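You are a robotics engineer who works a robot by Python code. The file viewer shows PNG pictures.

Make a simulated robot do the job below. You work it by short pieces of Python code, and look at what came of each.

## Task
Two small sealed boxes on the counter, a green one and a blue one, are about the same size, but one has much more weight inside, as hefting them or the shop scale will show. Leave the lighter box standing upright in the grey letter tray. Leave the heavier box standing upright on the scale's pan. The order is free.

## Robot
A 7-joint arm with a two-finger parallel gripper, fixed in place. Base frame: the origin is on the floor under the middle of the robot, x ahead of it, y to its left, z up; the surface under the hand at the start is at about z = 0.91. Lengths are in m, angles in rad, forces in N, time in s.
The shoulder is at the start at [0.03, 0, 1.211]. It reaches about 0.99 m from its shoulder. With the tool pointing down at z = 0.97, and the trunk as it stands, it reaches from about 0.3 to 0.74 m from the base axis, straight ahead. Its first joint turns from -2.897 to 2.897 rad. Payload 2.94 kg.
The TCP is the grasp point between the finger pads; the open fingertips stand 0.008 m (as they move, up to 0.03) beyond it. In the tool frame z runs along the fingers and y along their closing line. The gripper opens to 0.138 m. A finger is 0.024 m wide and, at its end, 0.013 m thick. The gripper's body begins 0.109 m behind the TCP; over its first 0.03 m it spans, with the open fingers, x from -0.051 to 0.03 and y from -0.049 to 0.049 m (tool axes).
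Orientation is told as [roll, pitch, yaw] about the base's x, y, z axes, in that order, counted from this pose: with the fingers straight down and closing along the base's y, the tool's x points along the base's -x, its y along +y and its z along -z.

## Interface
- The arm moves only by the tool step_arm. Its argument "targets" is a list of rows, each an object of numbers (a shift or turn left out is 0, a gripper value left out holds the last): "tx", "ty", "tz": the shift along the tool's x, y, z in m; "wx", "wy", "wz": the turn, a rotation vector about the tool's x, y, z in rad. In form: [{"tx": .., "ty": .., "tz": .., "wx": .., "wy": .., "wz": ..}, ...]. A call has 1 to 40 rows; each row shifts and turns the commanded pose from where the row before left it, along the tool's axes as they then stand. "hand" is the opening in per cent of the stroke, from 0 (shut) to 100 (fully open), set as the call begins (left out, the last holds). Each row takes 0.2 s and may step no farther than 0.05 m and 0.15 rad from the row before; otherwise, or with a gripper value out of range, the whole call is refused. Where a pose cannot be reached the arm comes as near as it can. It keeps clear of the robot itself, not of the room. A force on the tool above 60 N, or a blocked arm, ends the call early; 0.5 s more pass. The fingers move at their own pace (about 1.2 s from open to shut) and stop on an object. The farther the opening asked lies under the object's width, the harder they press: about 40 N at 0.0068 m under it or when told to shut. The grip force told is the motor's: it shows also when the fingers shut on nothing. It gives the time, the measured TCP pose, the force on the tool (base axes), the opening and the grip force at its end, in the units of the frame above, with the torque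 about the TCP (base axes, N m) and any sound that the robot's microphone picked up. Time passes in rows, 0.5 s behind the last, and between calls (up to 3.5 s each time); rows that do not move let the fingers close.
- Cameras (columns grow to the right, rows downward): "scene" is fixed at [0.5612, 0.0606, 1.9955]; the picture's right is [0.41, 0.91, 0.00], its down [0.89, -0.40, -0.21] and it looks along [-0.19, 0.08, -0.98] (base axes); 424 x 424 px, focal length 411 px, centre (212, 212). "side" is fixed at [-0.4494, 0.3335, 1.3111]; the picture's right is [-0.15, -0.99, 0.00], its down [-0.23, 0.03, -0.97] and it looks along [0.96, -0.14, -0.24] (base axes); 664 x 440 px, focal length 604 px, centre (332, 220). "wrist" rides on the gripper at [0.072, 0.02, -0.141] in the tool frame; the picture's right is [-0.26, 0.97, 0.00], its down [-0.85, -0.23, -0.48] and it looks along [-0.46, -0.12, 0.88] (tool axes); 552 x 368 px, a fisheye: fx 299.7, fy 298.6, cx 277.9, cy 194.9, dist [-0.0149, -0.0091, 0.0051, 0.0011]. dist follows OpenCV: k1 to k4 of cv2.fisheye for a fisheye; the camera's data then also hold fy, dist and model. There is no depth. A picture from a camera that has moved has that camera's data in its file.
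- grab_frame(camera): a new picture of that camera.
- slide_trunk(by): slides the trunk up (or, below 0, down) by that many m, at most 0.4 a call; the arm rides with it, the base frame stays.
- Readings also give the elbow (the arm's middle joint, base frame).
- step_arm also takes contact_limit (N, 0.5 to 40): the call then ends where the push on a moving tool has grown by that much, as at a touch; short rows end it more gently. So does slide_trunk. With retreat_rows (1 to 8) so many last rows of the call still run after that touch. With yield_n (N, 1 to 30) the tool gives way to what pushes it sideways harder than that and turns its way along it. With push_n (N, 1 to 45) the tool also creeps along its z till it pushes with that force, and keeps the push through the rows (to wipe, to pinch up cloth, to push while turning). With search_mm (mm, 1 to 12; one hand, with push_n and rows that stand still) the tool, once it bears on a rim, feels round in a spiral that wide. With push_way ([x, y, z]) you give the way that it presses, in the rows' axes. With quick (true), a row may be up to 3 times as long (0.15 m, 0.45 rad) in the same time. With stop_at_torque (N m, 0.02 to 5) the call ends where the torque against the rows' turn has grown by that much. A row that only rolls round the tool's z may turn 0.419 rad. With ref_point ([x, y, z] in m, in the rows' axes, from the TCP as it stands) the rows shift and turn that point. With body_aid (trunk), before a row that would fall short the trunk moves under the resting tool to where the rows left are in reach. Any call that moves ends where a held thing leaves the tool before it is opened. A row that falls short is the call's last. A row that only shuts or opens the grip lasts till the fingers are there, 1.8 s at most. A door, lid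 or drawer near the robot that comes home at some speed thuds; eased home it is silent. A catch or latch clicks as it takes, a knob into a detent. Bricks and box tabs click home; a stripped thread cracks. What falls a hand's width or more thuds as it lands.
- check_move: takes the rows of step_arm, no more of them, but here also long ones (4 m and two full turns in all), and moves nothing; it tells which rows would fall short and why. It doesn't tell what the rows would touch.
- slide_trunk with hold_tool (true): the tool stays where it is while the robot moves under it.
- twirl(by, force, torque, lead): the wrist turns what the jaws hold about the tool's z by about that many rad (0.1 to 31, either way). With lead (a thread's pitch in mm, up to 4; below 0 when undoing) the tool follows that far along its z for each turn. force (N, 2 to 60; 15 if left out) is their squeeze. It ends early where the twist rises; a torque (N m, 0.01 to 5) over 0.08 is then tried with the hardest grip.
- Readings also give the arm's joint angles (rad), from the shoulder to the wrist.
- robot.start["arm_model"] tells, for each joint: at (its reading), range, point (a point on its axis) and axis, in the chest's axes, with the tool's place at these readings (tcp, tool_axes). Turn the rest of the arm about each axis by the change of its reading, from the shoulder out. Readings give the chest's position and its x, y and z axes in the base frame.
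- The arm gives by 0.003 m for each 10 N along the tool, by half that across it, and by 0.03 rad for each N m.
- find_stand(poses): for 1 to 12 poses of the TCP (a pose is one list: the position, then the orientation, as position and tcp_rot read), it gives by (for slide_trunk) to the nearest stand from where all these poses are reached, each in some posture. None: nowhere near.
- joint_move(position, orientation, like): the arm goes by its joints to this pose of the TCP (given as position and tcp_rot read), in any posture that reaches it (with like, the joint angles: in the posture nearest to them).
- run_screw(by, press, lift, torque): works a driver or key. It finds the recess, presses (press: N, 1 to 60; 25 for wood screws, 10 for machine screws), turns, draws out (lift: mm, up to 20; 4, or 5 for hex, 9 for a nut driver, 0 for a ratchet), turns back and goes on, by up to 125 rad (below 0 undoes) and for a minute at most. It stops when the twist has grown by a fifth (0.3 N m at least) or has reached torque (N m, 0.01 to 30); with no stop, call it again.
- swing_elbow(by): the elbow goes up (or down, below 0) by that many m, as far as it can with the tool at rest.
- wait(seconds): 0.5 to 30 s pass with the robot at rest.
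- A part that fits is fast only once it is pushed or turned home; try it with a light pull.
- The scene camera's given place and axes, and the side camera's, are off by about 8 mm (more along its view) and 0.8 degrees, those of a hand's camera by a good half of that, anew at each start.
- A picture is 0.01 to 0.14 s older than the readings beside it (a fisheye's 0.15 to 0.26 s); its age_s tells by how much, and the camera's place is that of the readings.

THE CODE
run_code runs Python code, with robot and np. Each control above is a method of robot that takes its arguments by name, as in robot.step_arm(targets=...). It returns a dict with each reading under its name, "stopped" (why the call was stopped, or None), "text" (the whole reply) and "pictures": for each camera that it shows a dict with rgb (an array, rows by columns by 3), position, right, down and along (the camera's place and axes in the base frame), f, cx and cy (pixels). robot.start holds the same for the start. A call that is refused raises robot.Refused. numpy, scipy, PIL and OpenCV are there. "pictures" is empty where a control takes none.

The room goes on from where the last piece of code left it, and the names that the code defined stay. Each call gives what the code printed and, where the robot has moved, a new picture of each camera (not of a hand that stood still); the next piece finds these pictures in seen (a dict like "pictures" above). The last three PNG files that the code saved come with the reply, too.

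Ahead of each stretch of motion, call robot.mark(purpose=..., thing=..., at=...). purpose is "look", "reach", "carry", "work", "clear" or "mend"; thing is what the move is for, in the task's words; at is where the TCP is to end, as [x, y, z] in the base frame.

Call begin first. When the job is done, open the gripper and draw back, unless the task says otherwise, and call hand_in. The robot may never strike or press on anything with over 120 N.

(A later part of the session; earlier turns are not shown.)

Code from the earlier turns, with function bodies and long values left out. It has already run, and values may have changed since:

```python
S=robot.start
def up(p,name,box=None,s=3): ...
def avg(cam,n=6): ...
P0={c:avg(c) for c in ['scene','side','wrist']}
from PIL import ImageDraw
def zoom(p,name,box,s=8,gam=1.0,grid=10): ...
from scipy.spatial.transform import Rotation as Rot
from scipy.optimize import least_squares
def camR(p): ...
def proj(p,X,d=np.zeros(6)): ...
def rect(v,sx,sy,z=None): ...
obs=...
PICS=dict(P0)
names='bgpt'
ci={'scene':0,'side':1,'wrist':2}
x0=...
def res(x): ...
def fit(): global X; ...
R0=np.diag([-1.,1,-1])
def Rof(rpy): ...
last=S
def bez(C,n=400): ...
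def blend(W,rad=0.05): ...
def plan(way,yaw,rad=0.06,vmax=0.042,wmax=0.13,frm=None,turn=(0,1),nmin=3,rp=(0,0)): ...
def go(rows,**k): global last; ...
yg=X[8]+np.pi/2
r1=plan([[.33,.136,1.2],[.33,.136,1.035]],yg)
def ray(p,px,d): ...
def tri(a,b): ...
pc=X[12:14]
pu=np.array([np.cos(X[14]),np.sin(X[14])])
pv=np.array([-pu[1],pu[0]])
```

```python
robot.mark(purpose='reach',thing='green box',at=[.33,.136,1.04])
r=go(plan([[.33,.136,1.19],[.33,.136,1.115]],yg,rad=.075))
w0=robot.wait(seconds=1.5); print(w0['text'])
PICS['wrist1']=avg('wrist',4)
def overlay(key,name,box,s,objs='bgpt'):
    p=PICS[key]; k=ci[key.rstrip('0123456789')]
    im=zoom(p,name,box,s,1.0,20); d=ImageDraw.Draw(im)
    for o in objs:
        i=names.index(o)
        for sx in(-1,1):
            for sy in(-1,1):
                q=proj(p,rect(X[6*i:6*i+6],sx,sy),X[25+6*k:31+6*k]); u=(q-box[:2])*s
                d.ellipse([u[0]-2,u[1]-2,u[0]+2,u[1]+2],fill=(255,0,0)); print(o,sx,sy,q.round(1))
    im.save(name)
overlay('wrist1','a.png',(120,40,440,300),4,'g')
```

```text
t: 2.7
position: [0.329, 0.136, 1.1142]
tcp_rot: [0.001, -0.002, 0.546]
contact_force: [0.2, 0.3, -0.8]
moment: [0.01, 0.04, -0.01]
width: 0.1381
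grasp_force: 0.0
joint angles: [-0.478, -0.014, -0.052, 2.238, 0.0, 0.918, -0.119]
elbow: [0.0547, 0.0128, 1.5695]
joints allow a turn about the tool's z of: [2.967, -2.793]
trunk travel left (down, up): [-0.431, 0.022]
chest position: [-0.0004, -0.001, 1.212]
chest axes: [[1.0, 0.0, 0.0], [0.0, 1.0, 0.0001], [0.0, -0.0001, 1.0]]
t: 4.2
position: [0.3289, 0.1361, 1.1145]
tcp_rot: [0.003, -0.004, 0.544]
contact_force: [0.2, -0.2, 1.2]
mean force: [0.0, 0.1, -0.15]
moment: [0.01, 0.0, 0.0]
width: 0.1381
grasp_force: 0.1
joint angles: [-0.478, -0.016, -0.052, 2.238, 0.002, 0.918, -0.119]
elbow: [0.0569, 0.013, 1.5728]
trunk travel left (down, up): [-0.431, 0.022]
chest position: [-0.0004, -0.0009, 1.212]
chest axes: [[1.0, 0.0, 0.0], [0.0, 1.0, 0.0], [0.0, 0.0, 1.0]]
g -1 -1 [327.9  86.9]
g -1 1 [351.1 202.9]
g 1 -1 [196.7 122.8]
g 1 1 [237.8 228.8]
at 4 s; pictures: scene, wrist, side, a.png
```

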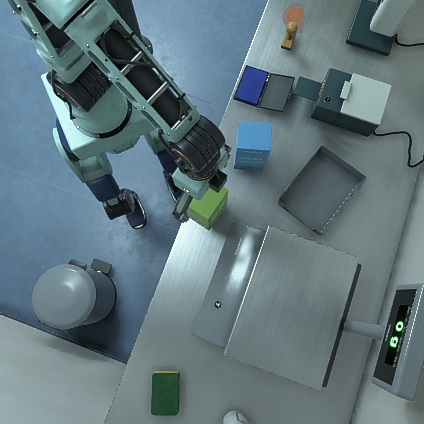

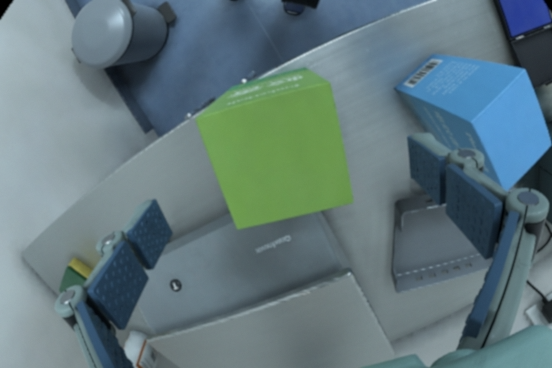

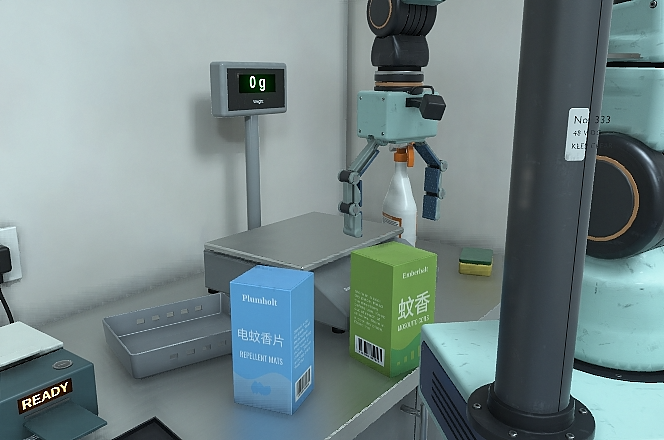

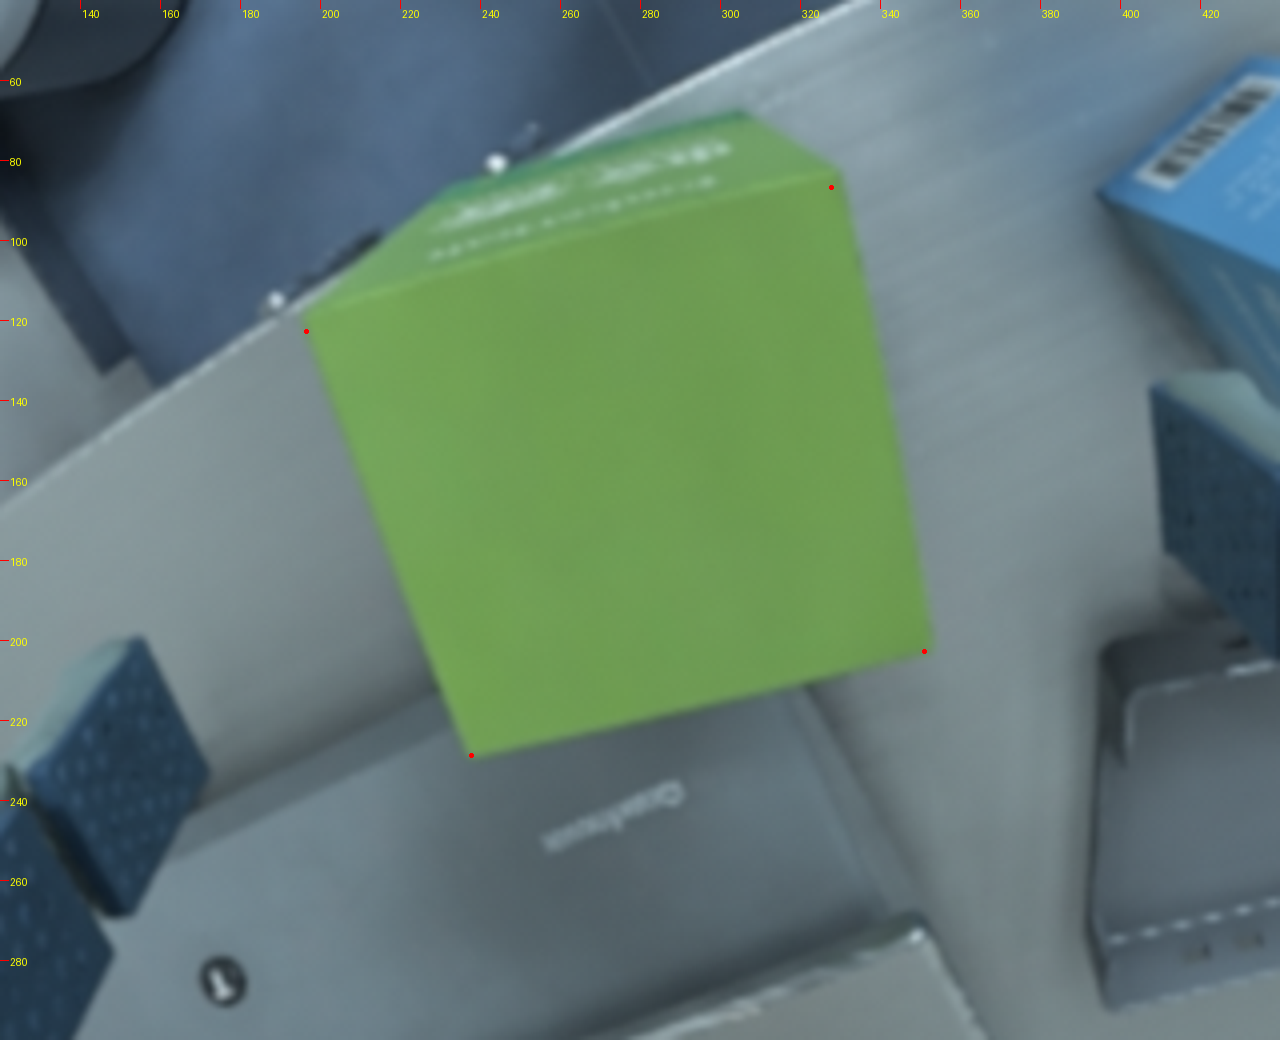

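```python
obs+=[('g',-1,-1,1,'wrist1',(330.8,82.5)),('g',-1,1,1,'wrist1',(353.8,202.8)),('g',1,-1,1,'wrist1',(194.8,119)),('g',1,1,1,'wrist1',(237,229.8)),
('g',-1,-1,0,'wrist1',(306.3,67.3)),('p',-1,-1,1,'wrist1',(349.3,273.3)),('b',1,-1,0,'wrist1',(394.3,88)),('b',1,-1,1,'wrist1',(470,123)),('b',-1,-1,1,'wrist1',(525.5,69))]
x0=X.copy(); fit()
assert np.linalg.norm(X[6:8]-[.33,.136])<.006
last=w0
gx,gy=map(float,X[6:8]); yg=float(X[8]+np.pi/2); zg=float(X[11]-.03)
robot.mark(purpose='reach',thing='green box',at=[gx,gy,zg])
r=go(plan([[gx,gy,zg]],yg,vmax=.028),hand=80)
assert not r['stopped']
r=go([{}],hand=(X[9]-.007)/.138*100)
```

```text
b [ 0.246   0.3045 -0.5062  0.0695  0.0788  1.0726] [0.0019 0.0023 0.0071 0.0007 0.0007 0.0027]
g [ 0.3274  0.1341 -1.0277  0.085   0.0841  1.072 ] [0.0017 0.0019 0.0046 0.0006 0.0006 0.0028]
p [ 0.6407  0.2184 -0.7816  0.3152  0.225   1.0153] [0.0029 0.0027 0.004  0.0016 0.0014 0.0031]
t [ 0.4146  0.4335 -1.1041  0.1952  0.1446  0.9519] [0.0027 0.0032 0.008  0.0019 0.0021 0.0033]
z 0.9142593832775956 0.0030715691318387583
[[-0.0023 -0.0052  0.0029  0.0023 -0.0078  0.0058]
 [ 0.0003 -0.0036 -0.0025 -0.0037 -0.0019 -0.0055]
 [-0.0023  0.0004  0.0075  0.0116 -0.0021 -0.0034]]
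rms 0.6059637135205218 2.348160228050233
t: 5.4
position: [0.3281, 0.1337, 1.0428]
tcp_rot: [-0.004, 0.005, 0.544]
contact_force: [-0.3, -0.4, 0.7]
moment: [0.01, -0.03, 0.04]
width: 0.1098
grasp_force: 0.1
joint angles: [-0.469, 0.127, -0.049, 2.328, 0.003, 0.691, -0.127]
elbow: [0.1032, 0.0364, 1.562]
joints allow a turn about the tool's z of: [3.142, -2.967]
trunk travel left (down, up): [-0.431, 0.022]
chest position: [-0.0005, -0.0009, 1.212]
chest axes: [[1.0, 0.0, 0.0001], [0.0, 1.0, 0.0], [-0.0001, 0.0, 1.0]]
t: 6.6
position: [0.3281, 0.1338, 1.0433]
tcp_rot: [-0.004, 0.005, 0.544]
contact_force: [-0.2, 0.0, -0.9]
mean force: [-0.16, 0.27, 0.29]
moment: [-0.04, 0.01, -0.01]
width: 0.0833
grasp_force: 23.6
joint angles: [-0.469, 0.126, -0.049, 2.328, 0.003, 0.691, -0.126]
elbow: [0.103, 0.0319, 1.5635]
joints allow a turn about the tool's z of: [3.142, -2.967]
trunk travel left (down, up): [-0.431, 0.022]
chest position: [-0.0004, -0.0009, 1.212]
chest axes: [[1.0, 0.0, 0.0], [0.0, 1.0, 0.0], [0.0, 0.0, 1.0]]
at 7 s; pictures: scene, wrist, side
```

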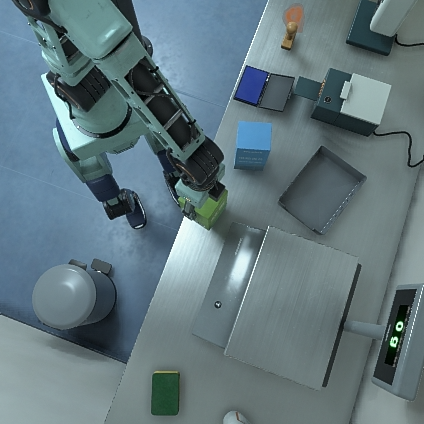

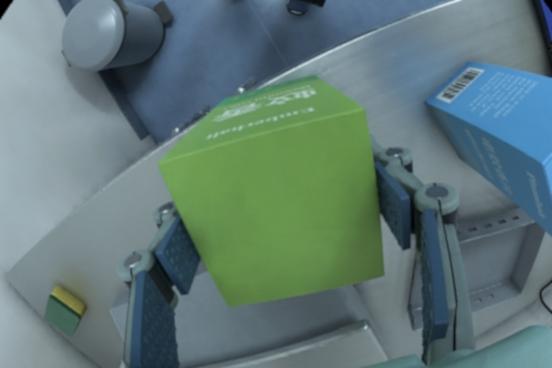

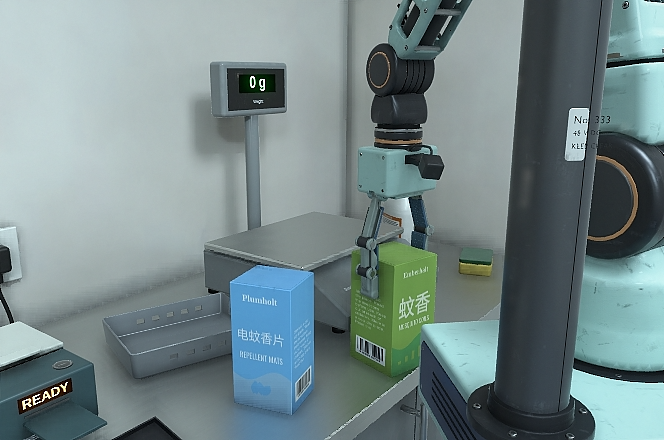

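```python
zgrip_g=last['position'][2]
p=last['position']
robot.mark(purpose='carry',thing='green box',at=[float(p[0]),float(p[1]),1.115])
r=go(plan([[p[0],p[1],1.115]],None,vmax=.025))
w1=robot.wait(seconds=2); print(w1['text']); last=w1
```

```text
t: 8.2
position: [0.3281, 0.1341, 1.114]
tcp_rot: [-0.004, 0.005, 0.544]
contact_force: [-0.8, 1.0, -2.6]
moment: [0.01, -0.03, -0.02]
width: 0.0833
grasp_force: 23.3
joint angles: [-0.468, -0.016, -0.042, 2.241, -0.007, 0.922, -0.113]
elbow: [0.0555, 0.0093, 1.5753]
joints allow a turn about the tool's z of: [2.967, -2.793]
trunk travel left (down, up): [-0.431, 0.022]
chest position: [-0.0002, -0.0008, 1.212]
chest axes: [[1.0, 0.0, -0.0003], [0.0, 1.0, -0.0001], [0.0003, 0.0001, 1.0]]
t: 10.2
position: [0.328, 0.1341, 1.1139]
tcp_rot: [-0.004, 0.005, 0.544]
contact_force: [0.2, -0.3, -2.9]
mean force: [0.05, -0.19, -3.22]
moment: [-0.02, 0.01, 0.0]
width: 0.0833
grasp_force: 24.2
joint angles: [-0.468, -0.016, -0.042, 2.241, -0.007, 0.922, -0.113]
elbow: [0.0555, 0.0093, 1.5753]
trunk travel left (down, up): [-0.431, 0.022]
chest position: [-0.0002, -0.0008, 1.212]
chest axes: [[1.0, 0.0, -0.0002], [0.0, 1.0, -0.0001], [0.0002, 0.0001, 1.0]]
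at 10 s; pictures: scene, wrist, side
```

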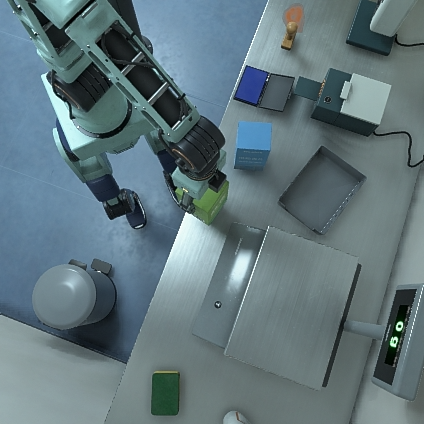

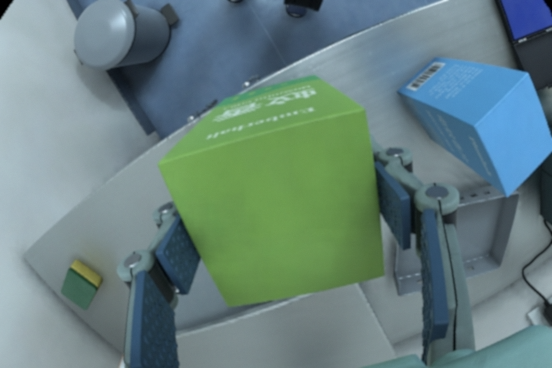

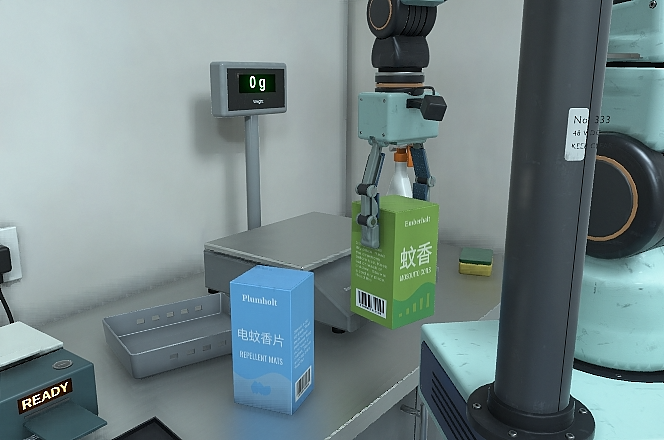

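```python
pc=X[12:14]; pu=np.array([np.cos(X[14]),np.sin(X[14])]); pv=np.array([-pu[1],pu[0]])
q=pc+.01*pu-.033*pv; yp=float(X[14]+np.pi/2)
zt=zgrip_g+X[17]-X[24]; print(q,zt)
rows=plan([[.35,.138,1.19],[q[0],q[1],1.18],[q[0],q[1],zt+.010]],yp,rad=.06)
c=robot.check_move(targets=rows)['text']; print(len(rows),c)
if 'every row is in reach' in c:
    robot.mark(purpose='carry',thing='green box',at=[float(q[0]),float(q[1]),float(zt)])
    r=go(rows)
    if not r['stopped']:
        r=go([{'tz':.003}]*6,contact_limit=3.0)
```

```text
[0.6245 0.1879] 1.144360355788171
11 every row is in reach
t: 12.9
position: [0.6229, 0.1875, 1.1553]
tcp_rot: [0.0, -0.003, 0.781]
contact_force: [-0.1, 0.2, -2.6]
moment: [-0.01, -0.02, -0.01]
width: 0.0833
grasp_force: 23.7
joint angles: [-0.323, 0.752, -0.038, 0.983, 0.028, 1.405, -0.494]
elbow: [0.2854, 0.0866, 1.4501]
joints allow a turn about the tool's z of: [3.84, -2.793]
trunk travel left (down, up): [-0.431, 0.022]
chest position: [-0.0001, -0.0009, 1.212]
chest axes: [[1.0, 0.0, -0.0003], [0.0, 1.0, 0.0], [0.0003, 0.0, 1.0]]
t: 14.2
position: [0.6244, 0.1869, 1.1481]
tcp_rot: [0.0, -0.001, 0.781]
contact_force: [0.5, 1.0, -1.8]
moment: [-0.07, 0.01, 0.0]
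width: 0.0833
grasp_force: 24.2
joint angles: [-0.325, 0.756, -0.038, 0.997, 0.026, 1.389, -0.492]
elbow: [0.2862, 0.0867, 1.4519]
joints allow a turn about the tool's z of: [3.84, -2.793]
trunk travel left (down, up): [-0.432, 0.022]
chest position: [-0.0004, -0.0008, 1.212]
chest axes: [[1.0, 0.0, 0.0], [0.0, 1.0, -0.0001], [0.0, 0.0001, 1.0]]
stopped in row 4: the force on the tool changed by as much as was asked; the commanded pose now lies on the row's line, as far along as the tool got
at 14 s; pictures: scene, wrist, side
```

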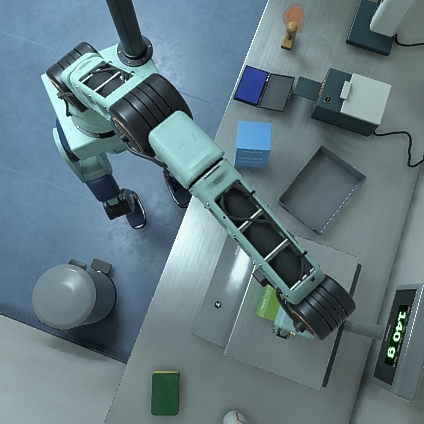

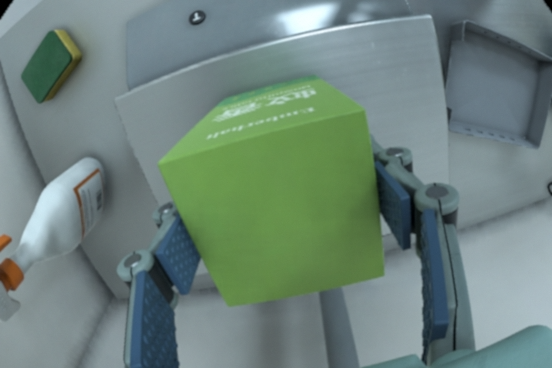

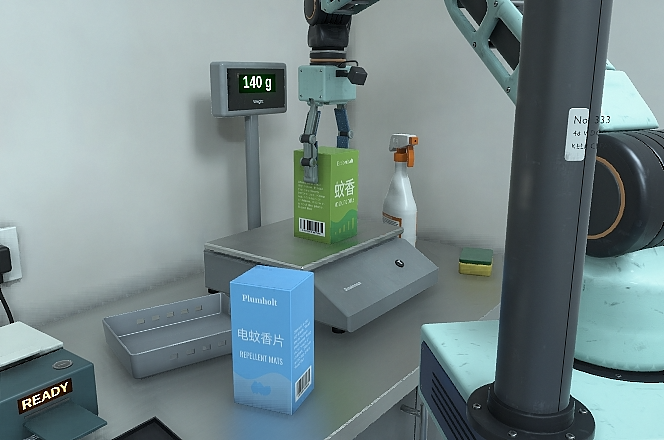

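```python
p=np.array(last['position']); bx,by=map(float,X[:2]); yb=float(X[2]+np.pi/2)
back=[float(p[0]-.06*pv[0]),float(p[1]-.06*pv[1]),1.225]
robot.mark(purpose='clear',thing='green box',at=[float(a) for a in p])
r=go([{}],hand=80)
rows=plan([back,[bx,by,1.18],[bx,by,1.12]],yb,rad=.045,turn=(.2,.9))
c=robot.check_move(targets=rows)['text']; print(len(rows),c)
if 'every row is in reach' in c and r['width']>.105:
    robot.mark(purpose='reach',thing='blue box',at=[bx,by,1.043])
    r=go(rows)
    PICS['wrist2']=avg('wrist',4)
    overlay('wrist2','a.png',(120,40,460,368),3,'bt')
```

```text
t: 15.0
position: [0.6245, 0.1869, 1.1481]
tcp_rot: [0.0, -0.001, 0.781]
contact_force: [0.5, 0.1, 0.0]
mean force: [-0.26, 0.24, -0.46]
moment: [0.01, 0.0, -0.02]
width: 0.1101
grasp_force: 0.1
joint angles: [-0.325, 0.757, -0.038, 0.995, 0.026, 1.389, -0.492]
elbow: [0.2862, 0.0867, 1.4519]
joints allow a turn about the tool's z of: [3.84, -2.793]
trunk travel left (down, up): [-0.432, 0.022]
chest position: [-0.0004, -0.0009, 1.212]
chest axes: [[1.0, 0.0, 0.0], [0.0, 1.0, 0.0], [0.0, 0.0, 1.0]]
15 every row is in reach
t: 19.4
position: [0.245, 0.3007, 1.1208]
tcp_rot: [-0.002, -0.002, 1.068]
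contact_force: [0.0, 0.7, 0.2]
moment: [0.0, 0.02, 0.0]
width: 0.1101
grasp_force: 0.1
joint angles: [-0.084, 0.138, 0.932, 2.107, -0.14, 0.955, 0.023]
elbow: [0.1, 0.0343, 1.5671]
joints allow a turn about the tool's z of: [2.967, -4.014]
trunk travel left (down, up): [-0.432, 0.022]
chest position: [0.0007, 0.0009, 1.2116]
chest axes: [[1.0, 0.0, -0.0001], [0.0, 1.0, 0.0], [0.0001, 0.0, 1.0]]
b -1 -1 [322.9  94.8]
b -1 1 [344.8 204.4]
b 1 -1 [214.  123.1]
b 1 1 [250.5 225.3]
t -1 -1 [344.7 254.1]
t -1 1 [302.9 319.2]
t 1 -1 [198.4 211.6]
t 1 1 [181.6 288.4]
at 19 s; pictures: scene, wrist, side, a.png
```

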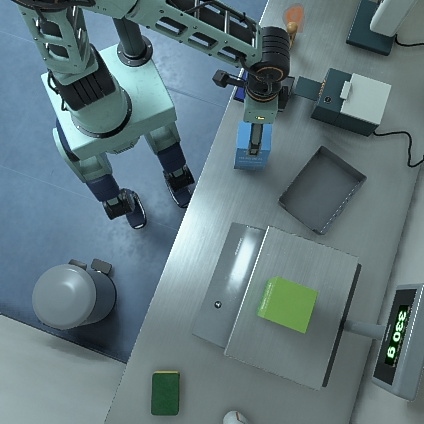

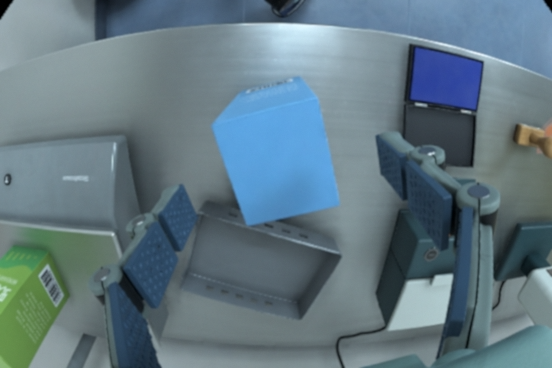

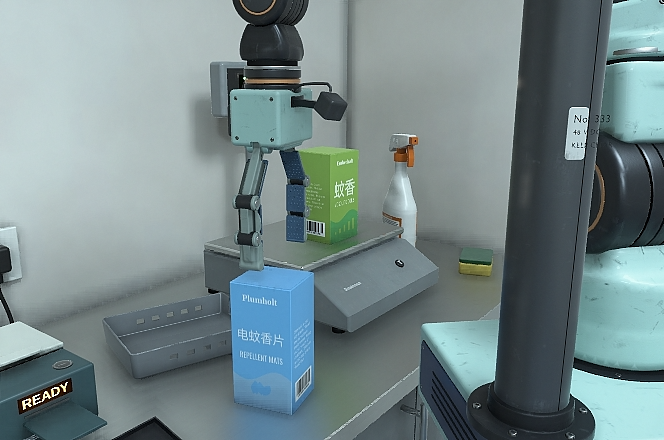

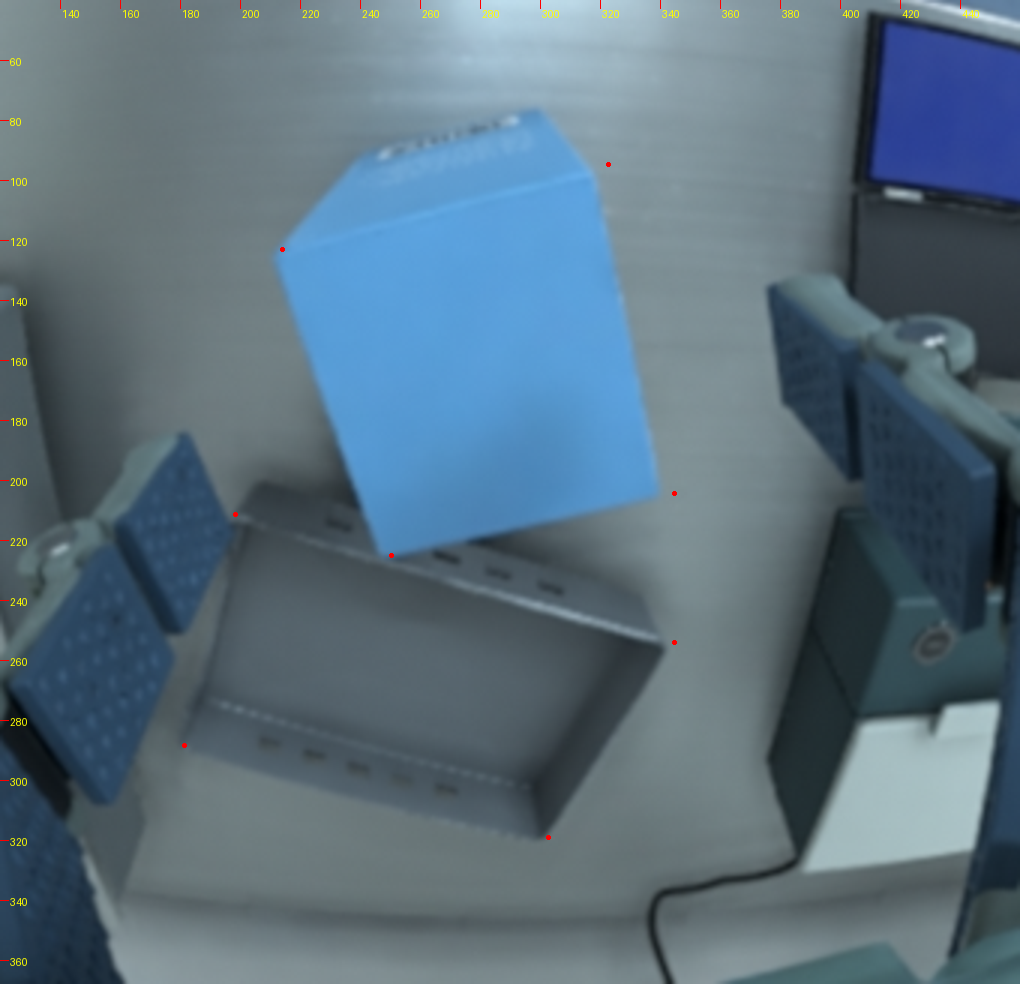

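```python
obs+=[('b',-1,-1,1,'wrist2',(318.3,97.7)),('b',-1,1,1,'wrist2',(340,205)),('b',1,-1,1,'wrist2',(211,125.7)),('b',1,1,1,'wrist2',(247,225.7)),
('t',-1,-1,1,'wrist2',(342.5,254.5)),('t',-1,1,1,'wrist2',(301.7,320)),('t',1,-1,1,'wrist2',(197.7,212)),('t',1,1,1,'wrist2',(180.3,288.7))]
x0=X.copy(); fit()
print(PICS['wrist2']['position'],seen['wrist']['position'])
assert np.linalg.norm(X[:2]-[bx,by])<.006
last=robot.wait(seconds=1); print(last['text'])
bx,by=map(float,X[:2]); yb=float(X[2]+np.pi/2); zb=float(X[5]-.03)
robot.mark(purpose='reach',thing='blue box',at=[bx,by,zb])
r=go(plan([[bx,by,zb]],yb,vmax=.028),hand=70)
assert not r['stopped']
r=go([{}],hand=(X[3]-.007)/.138*100)
```

```text
b [ 0.2497  0.307  -0.513   0.069   0.0781  1.0715] [0.0014 0.0014 0.0047 0.0005 0.0005 0.0026]
g [ 0.3304  0.1365 -1.0317  0.0855  0.0844  1.0703] [0.0015 0.0013 0.0044 0.0005 0.0005 0.0027]
p [ 0.6448  0.2196 -0.7858  0.316   0.2255  1.0133] [0.0026 0.0022 0.0038 0.0014 0.0013 0.003 ]
t [ 0.4188  0.4358 -1.1087  0.195   0.1452  0.9501] [0.0023 0.0022 0.0062 0.0014 0.0016 0.0031]
z 0.9127967153869421 0.0028957068315827224
[[-0.0008 -0.0044  0.0025  0.0008 -0.0061  0.0092]
 [-0.0043 -0.0038  0.0009 -0.0048  0.0005 -0.0037]
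 [-0.0006  0.0032  0.0098  0.0141 -0.0031  0.    ]]
rms 0.6668401226785045 2.8500404675240674
[0.1922 0.2479 1.2598] [0.1922 0.2479 1.2598]
t: 20.4
position: [0.2451, 0.3006, 1.1212]
tcp_rot: [-0.002, -0.004, 1.068]
contact_force: [-0.7, -0.2, 0.2]
mean force: [-0.19, 0.13, -0.25]
moment: [0.01, 0.03, 0.0]
width: 0.1101
grasp_force: 0.1
joint angles: [-0.082, 0.136, 0.932, 2.107, -0.138, 0.955, 0.021]
elbow: [0.1, 0.0343, 1.5671]
trunk travel left (down, up): [-0.432, 0.022]
chest position: [0.0006, 0.0009, 1.2116]
chest axes: [[1.0, 0.0, 0.0], [0.0, 1.0, 0.0], [0.0, 0.0, 1.0]]
t: 22.0
position: [0.248, 0.3076, 1.0397]
tcp_rot: [-0.002, 0.005, 1.063]
contact_force: [0.0, -0.6, -1.6]
moment: [0.04, -0.03, 0.0]
width: 0.0967
grasp_force: 0.0
joint angles: [-0.232, 0.346, 0.822, 2.173, -0.368, 0.766, 0.232]
elbow: [0.1654, 0.0596, 1.5436]
joints allow a turn about the tool's z of: [3.142, -3.84]
trunk travel left (down, up): [-0.432, 0.022]
chest position: [0.0005, 0.0009, 1.2116]
chest axes: [[1.0, 0.0, 0.0001], [0.0, 1.0, 0.0], [-0.0001, 0.0, 1.0]]
t: 22.7
position: [0.2485, 0.3085, 1.0408]
tcp_rot: [-0.002, 0.005, 1.063]
contact_force: [0.8, 0.4, 0.6]
mean force: [0.33, -0.26, 0.18]
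moment: [-0.02, 0.0, 0.01]
width: 0.0677
grasp_force: 21.1
joint angles: [-0.23, 0.342, 0.824, 2.171, -0.365, 0.77, 0.229]
elbow: [0.1612, 0.0577, 1.5446]
joints allow a turn about the tool's z of: [3.142, -3.84]
trunk travel left (down, up): [-0.432, 0.022]
chest position: [0.0006, 0.0008, 1.2117]
chest axes: [[1.0, 0.0, 0.0], [0.0, 1.0, 0.0001], [0.0, -0.0001, 1.0]]
at 23 s; pictures: scene, wrist, side
```

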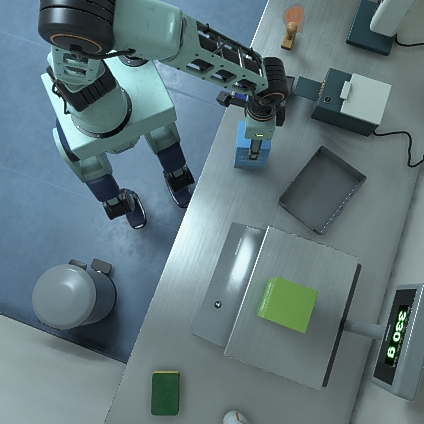

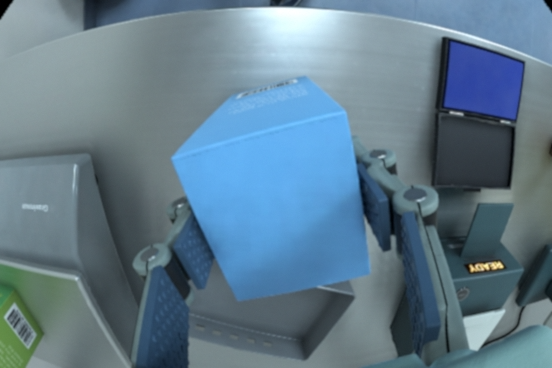

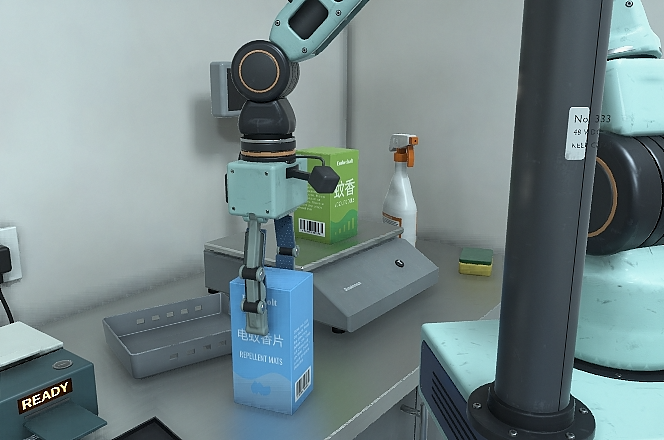

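```python
zgrip_b=last['position'][2]
p=last['position']
robot.mark(purpose='carry',thing='blue box',at=[float(p[0]),float(p[1]),1.105])
r=go(plan([[p[0],p[1],1.105]],None,vmax=.025))
w2=robot.wait(seconds=2); print(w2['text']); last=w2
```

```text
t: 24.1
position: [0.2483, 0.3075, 1.105]
tcp_rot: [-0.002, -0.001, 1.063]
contact_force: [-0.6, -1.1, -1.7]
moment: [0.0, 0.02, -0.01]
width: 0.0663
grasp_force: 21.6
joint angles: [-0.131, 0.199, 0.902, 2.103, -0.197, 0.923, 0.08]
elbow: [0.1187, 0.0356, 1.5571]
joints allow a turn about the tool's z of: [2.967, -4.014]
trunk travel left (down, up): [-0.432, 0.022]
chest position: [0.0006, 0.0009, 1.2116]
chest axes: [[1.0, 0.0, 0.0], [0.0, 1.0, 0.0], [0.0, 0.0, 1.0]]
t: 26.1
position: [0.2484, 0.3075, 1.1047]
tcp_rot: [-0.002, -0.001, 1.063]
contact_force: [-0.2, 0.4, -1.3]
mean force: [-0.11, 0.04, -0.53]
moment: [-0.02, -0.02, -0.01]
width: 0.0663
grasp_force: 22.0
joint angles: [-0.131, 0.199, 0.902, 2.103, -0.197, 0.923, 0.08]
elbow: [0.1187, 0.0356, 1.5571]
trunk travel left (down, up): [-0.432, 0.022]
chest position: [0.0006, 0.0009, 1.2116]
chest axes: [[1.0, 0.0, 0.0], [0.0, 1.0, 0.0], [0.0, 0.0, 1.0]]
at 26 s; pictures: scene, wrist, side
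```

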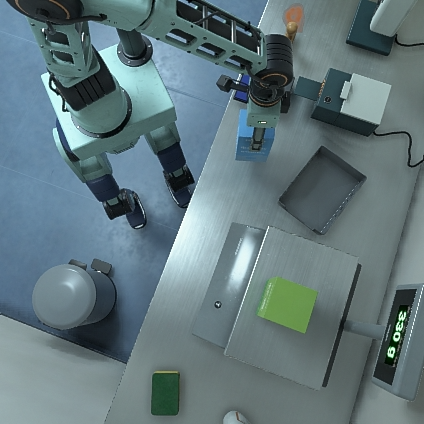

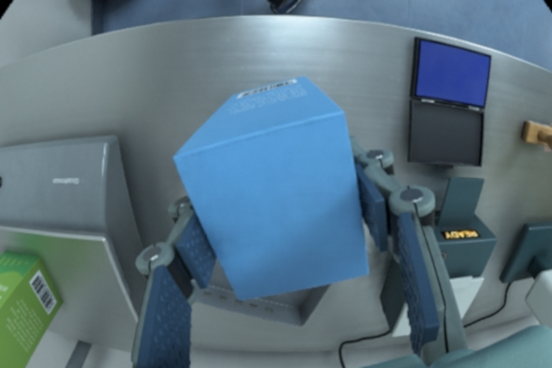

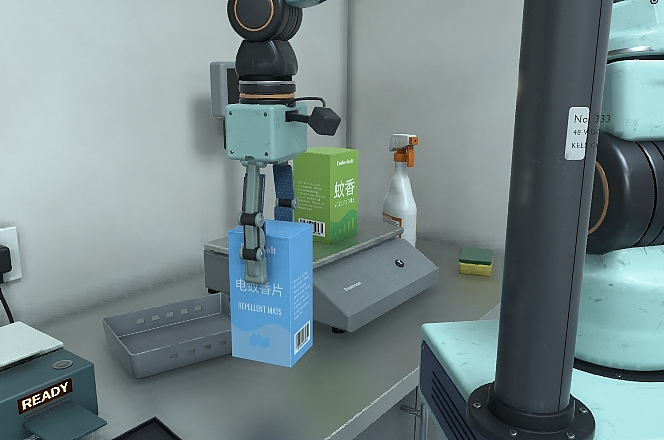

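```python
tx,ty=map(float,X[18:20]); yt=float(X[20]+np.pi/2)
rows=plan([[tx,ty,1.115],[tx,ty,zgrip_b+.014]],yt,rad=.04,vmax=.036,turn=(0,.85))
c=robot.check_move(targets=rows)['text']; print(len(rows),c)
if 'every row is in reach' in c:
    robot.mark(purpose='carry',thing='blue box (the lighter box)',at=[tx,ty,float(zgrip_b+.003)])
    r=go(rows)
    if not r['stopped']:
        r=go([{'tz':.003}]*7,contact_limit=3.0)
```

```text
10 every row is in reach
t: 28.6
position: [0.4194, 0.4376, 1.0541]
tcp_rot: [0.0, 0.004, 0.465]
contact_force: [0.0, -0.5, 0.3]
moment: [-0.04, -0.05, 0.01]
width: 0.0663
grasp_force: 21.3
joint angles: [-0.487, 0.787, 0.585, 1.353, -0.445, 1.136, 0.661]
elbow: [0.2631, 0.1461, 1.444]
joints allow a turn about the tool's z of: [3.142, -4.014]
trunk travel left (down, up): [-0.432, 0.022]
chest position: [0.0007, 0.0011, 1.2116]
chest axes: [[1.0, 0.0, -0.0001], [0.0, 1.0, -0.0002], [0.0001, 0.0002, 1.0]]
t: 30.1
position: [0.4179, 0.4353, 1.0449]
tcp_rot: [0.0, 0.004, 0.465]
contact_force: [-0.1, -0.1, 0.9]
moment: [-0.02, -0.01, 0.02]
width: 0.0663
grasp_force: 21.4
joint angles: [-0.489, 0.794, 0.579, 1.365, -0.449, 1.117, 0.663]
elbow: [0.2673, 0.1451, 1.4467]
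joints allow a turn about the tool's z of: [3.142, -4.014]
trunk travel left (down, up): [-0.432, 0.021]
chest position: [0.0006, 0.0009, 1.2115]
chest axes: [[1.0, 0.0, 0.0], [0.0, 1.0, 0.0], [0.0, 0.0, 1.0]]
stopped in row 5: the force on the tool changed by as much as was asked; the commanded pose now lies on the row's line, as far along as the tool got
at 30 s; pictures: scene, wrist, side
```

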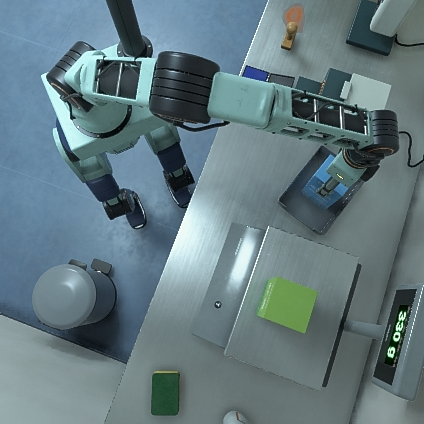

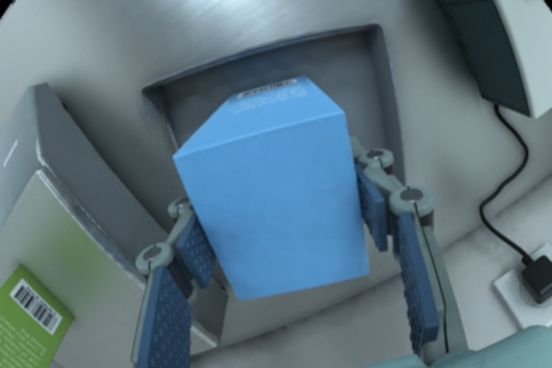

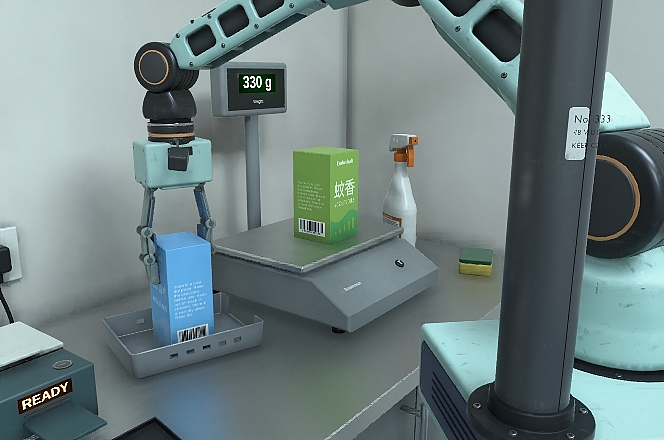

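```python
p=np.array(last['position']); end=[float(p[0]-.05),float(p[1]-.05),1.21]
robot.mark(purpose='clear',thing='blue box (the lighter box)',at=end)
r=go([{}],hand=85)
rows=plan([[p[0],p[1],1.15],end],None,rad=.04)
c=robot.check_move(targets=rows)['text']; print(len(rows),c)
if 'every row is in reach' in c and r['width']>.1:
    r=go(rows,hand=100)
zoom(avg('scene',3),'a.png',(190,110,424,400),4)
zoom(avg('side',3),'b.png',(80,50,460,400),3,1.0,20)
```

```text
t: 31.1
position: [0.4182, 0.4358, 1.045]
tcp_rot: [0.0, 0.002, 0.465]
contact_force: [-0.6, 0.8, -0.4]
mean force: [0.08, -0.11, 0.04]
moment: [0.03, 0.03, -0.01]
width: 0.1169
grasp_force: 0.0
joint angles: [-0.489, 0.794, 0.578, 1.363, -0.449, 1.117, 0.663]
elbow: [0.2661, 0.1472, 1.4421]
joints allow a turn about the tool's z of: [3.142, -4.014]
trunk travel left (down, up): [-0.432, 0.021]
chest position: [0.0006, 0.0009, 1.2116]
chest axes: [[1.0, 0.0, 0.0], [0.0, 1.0, 0.0], [0.0, 0.0, 1.0]]
7 every row is in reach
t: 32.9
position: [0.3697, 0.3859, 1.2112]
tcp_rot: [0.0, 0.002, 0.465]
contact_force: [0.7, -0.7, 0.3]
moment: [0.0, 0.03, 0.01]
width: 0.1375
grasp_force: 0.1
joint angles: [-0.389, 0.449, 0.654, 1.431, -0.272, 1.356, 0.59]
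elbow: [0.1906, 0.0884, 1.5242]
joints allow a turn about the tool's z of: [2.618, -4.189]
trunk travel left (down, up): [-0.432, 0.021]
chest position: [0.0008, 0.001, 1.2116]
chest axes: [[1.0, 0.0, -0.0002], [0.0, 1.0, -0.0001], [0.0002, 0.0001, 1.0]]
at 33 s; pictures: scene, wrist, side, a.png, b.png
```

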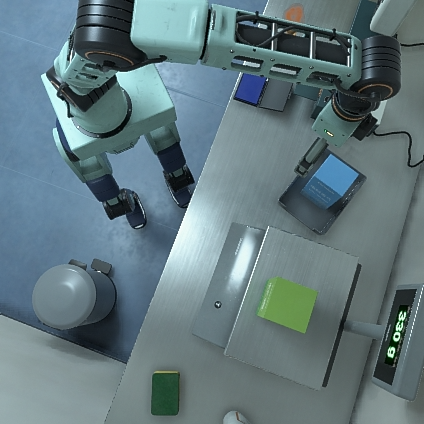

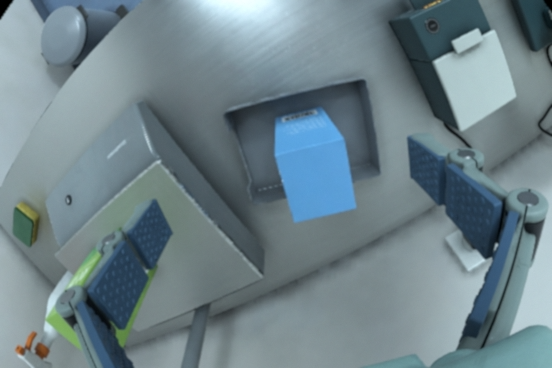

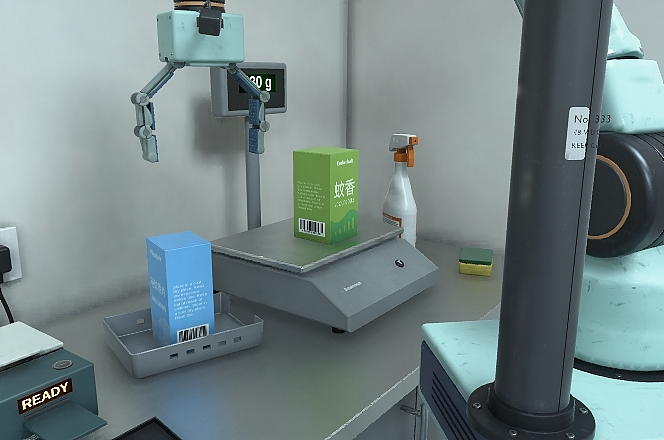

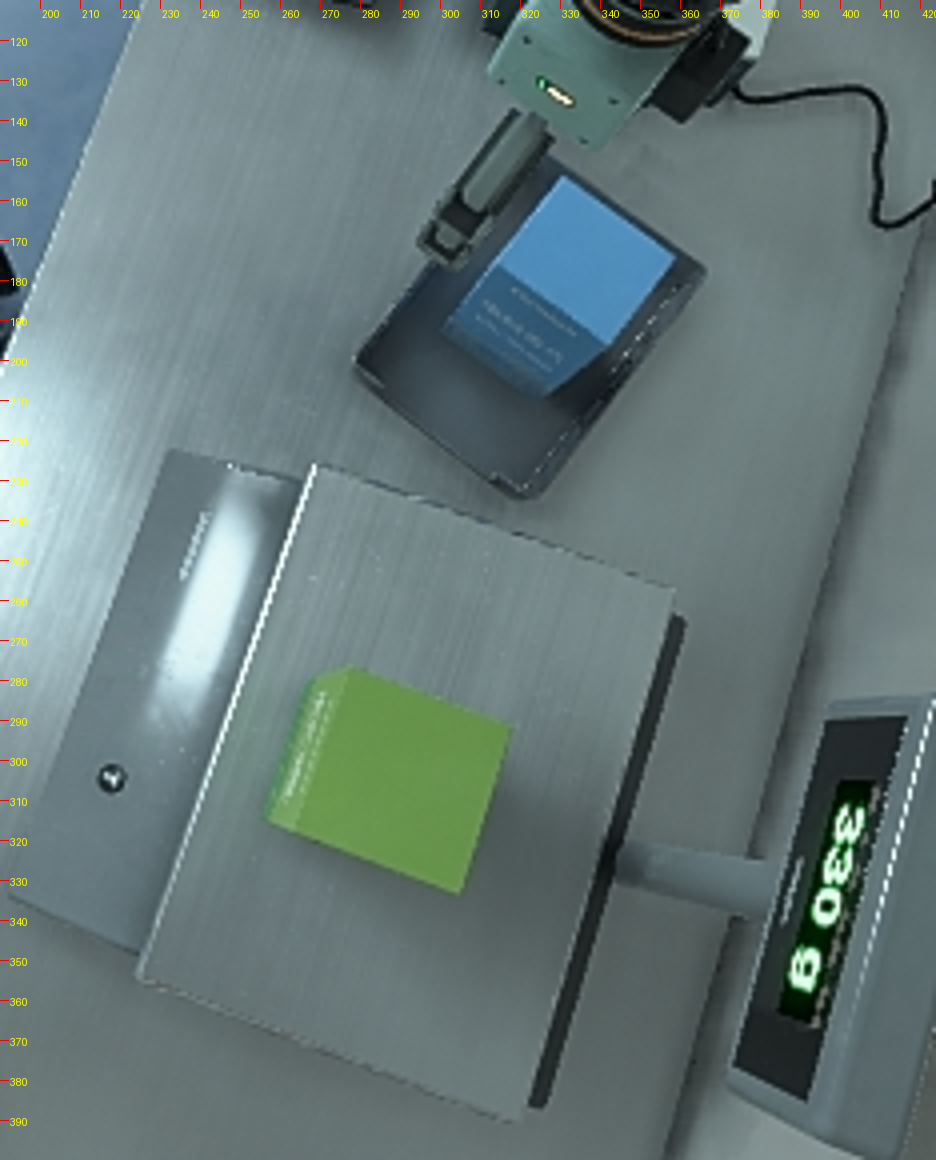

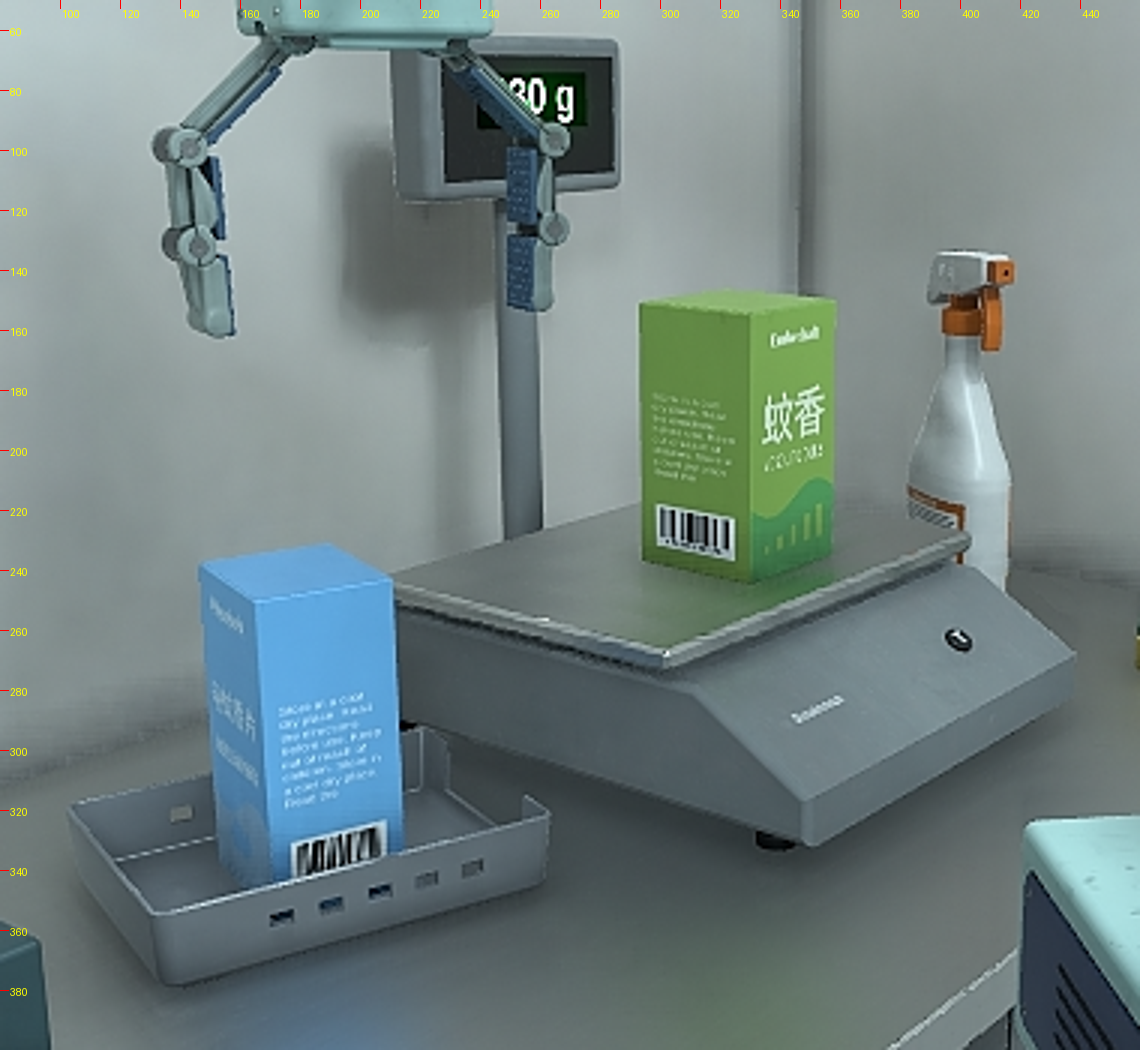

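Request:
hand_in()

```text
Handed in.
```

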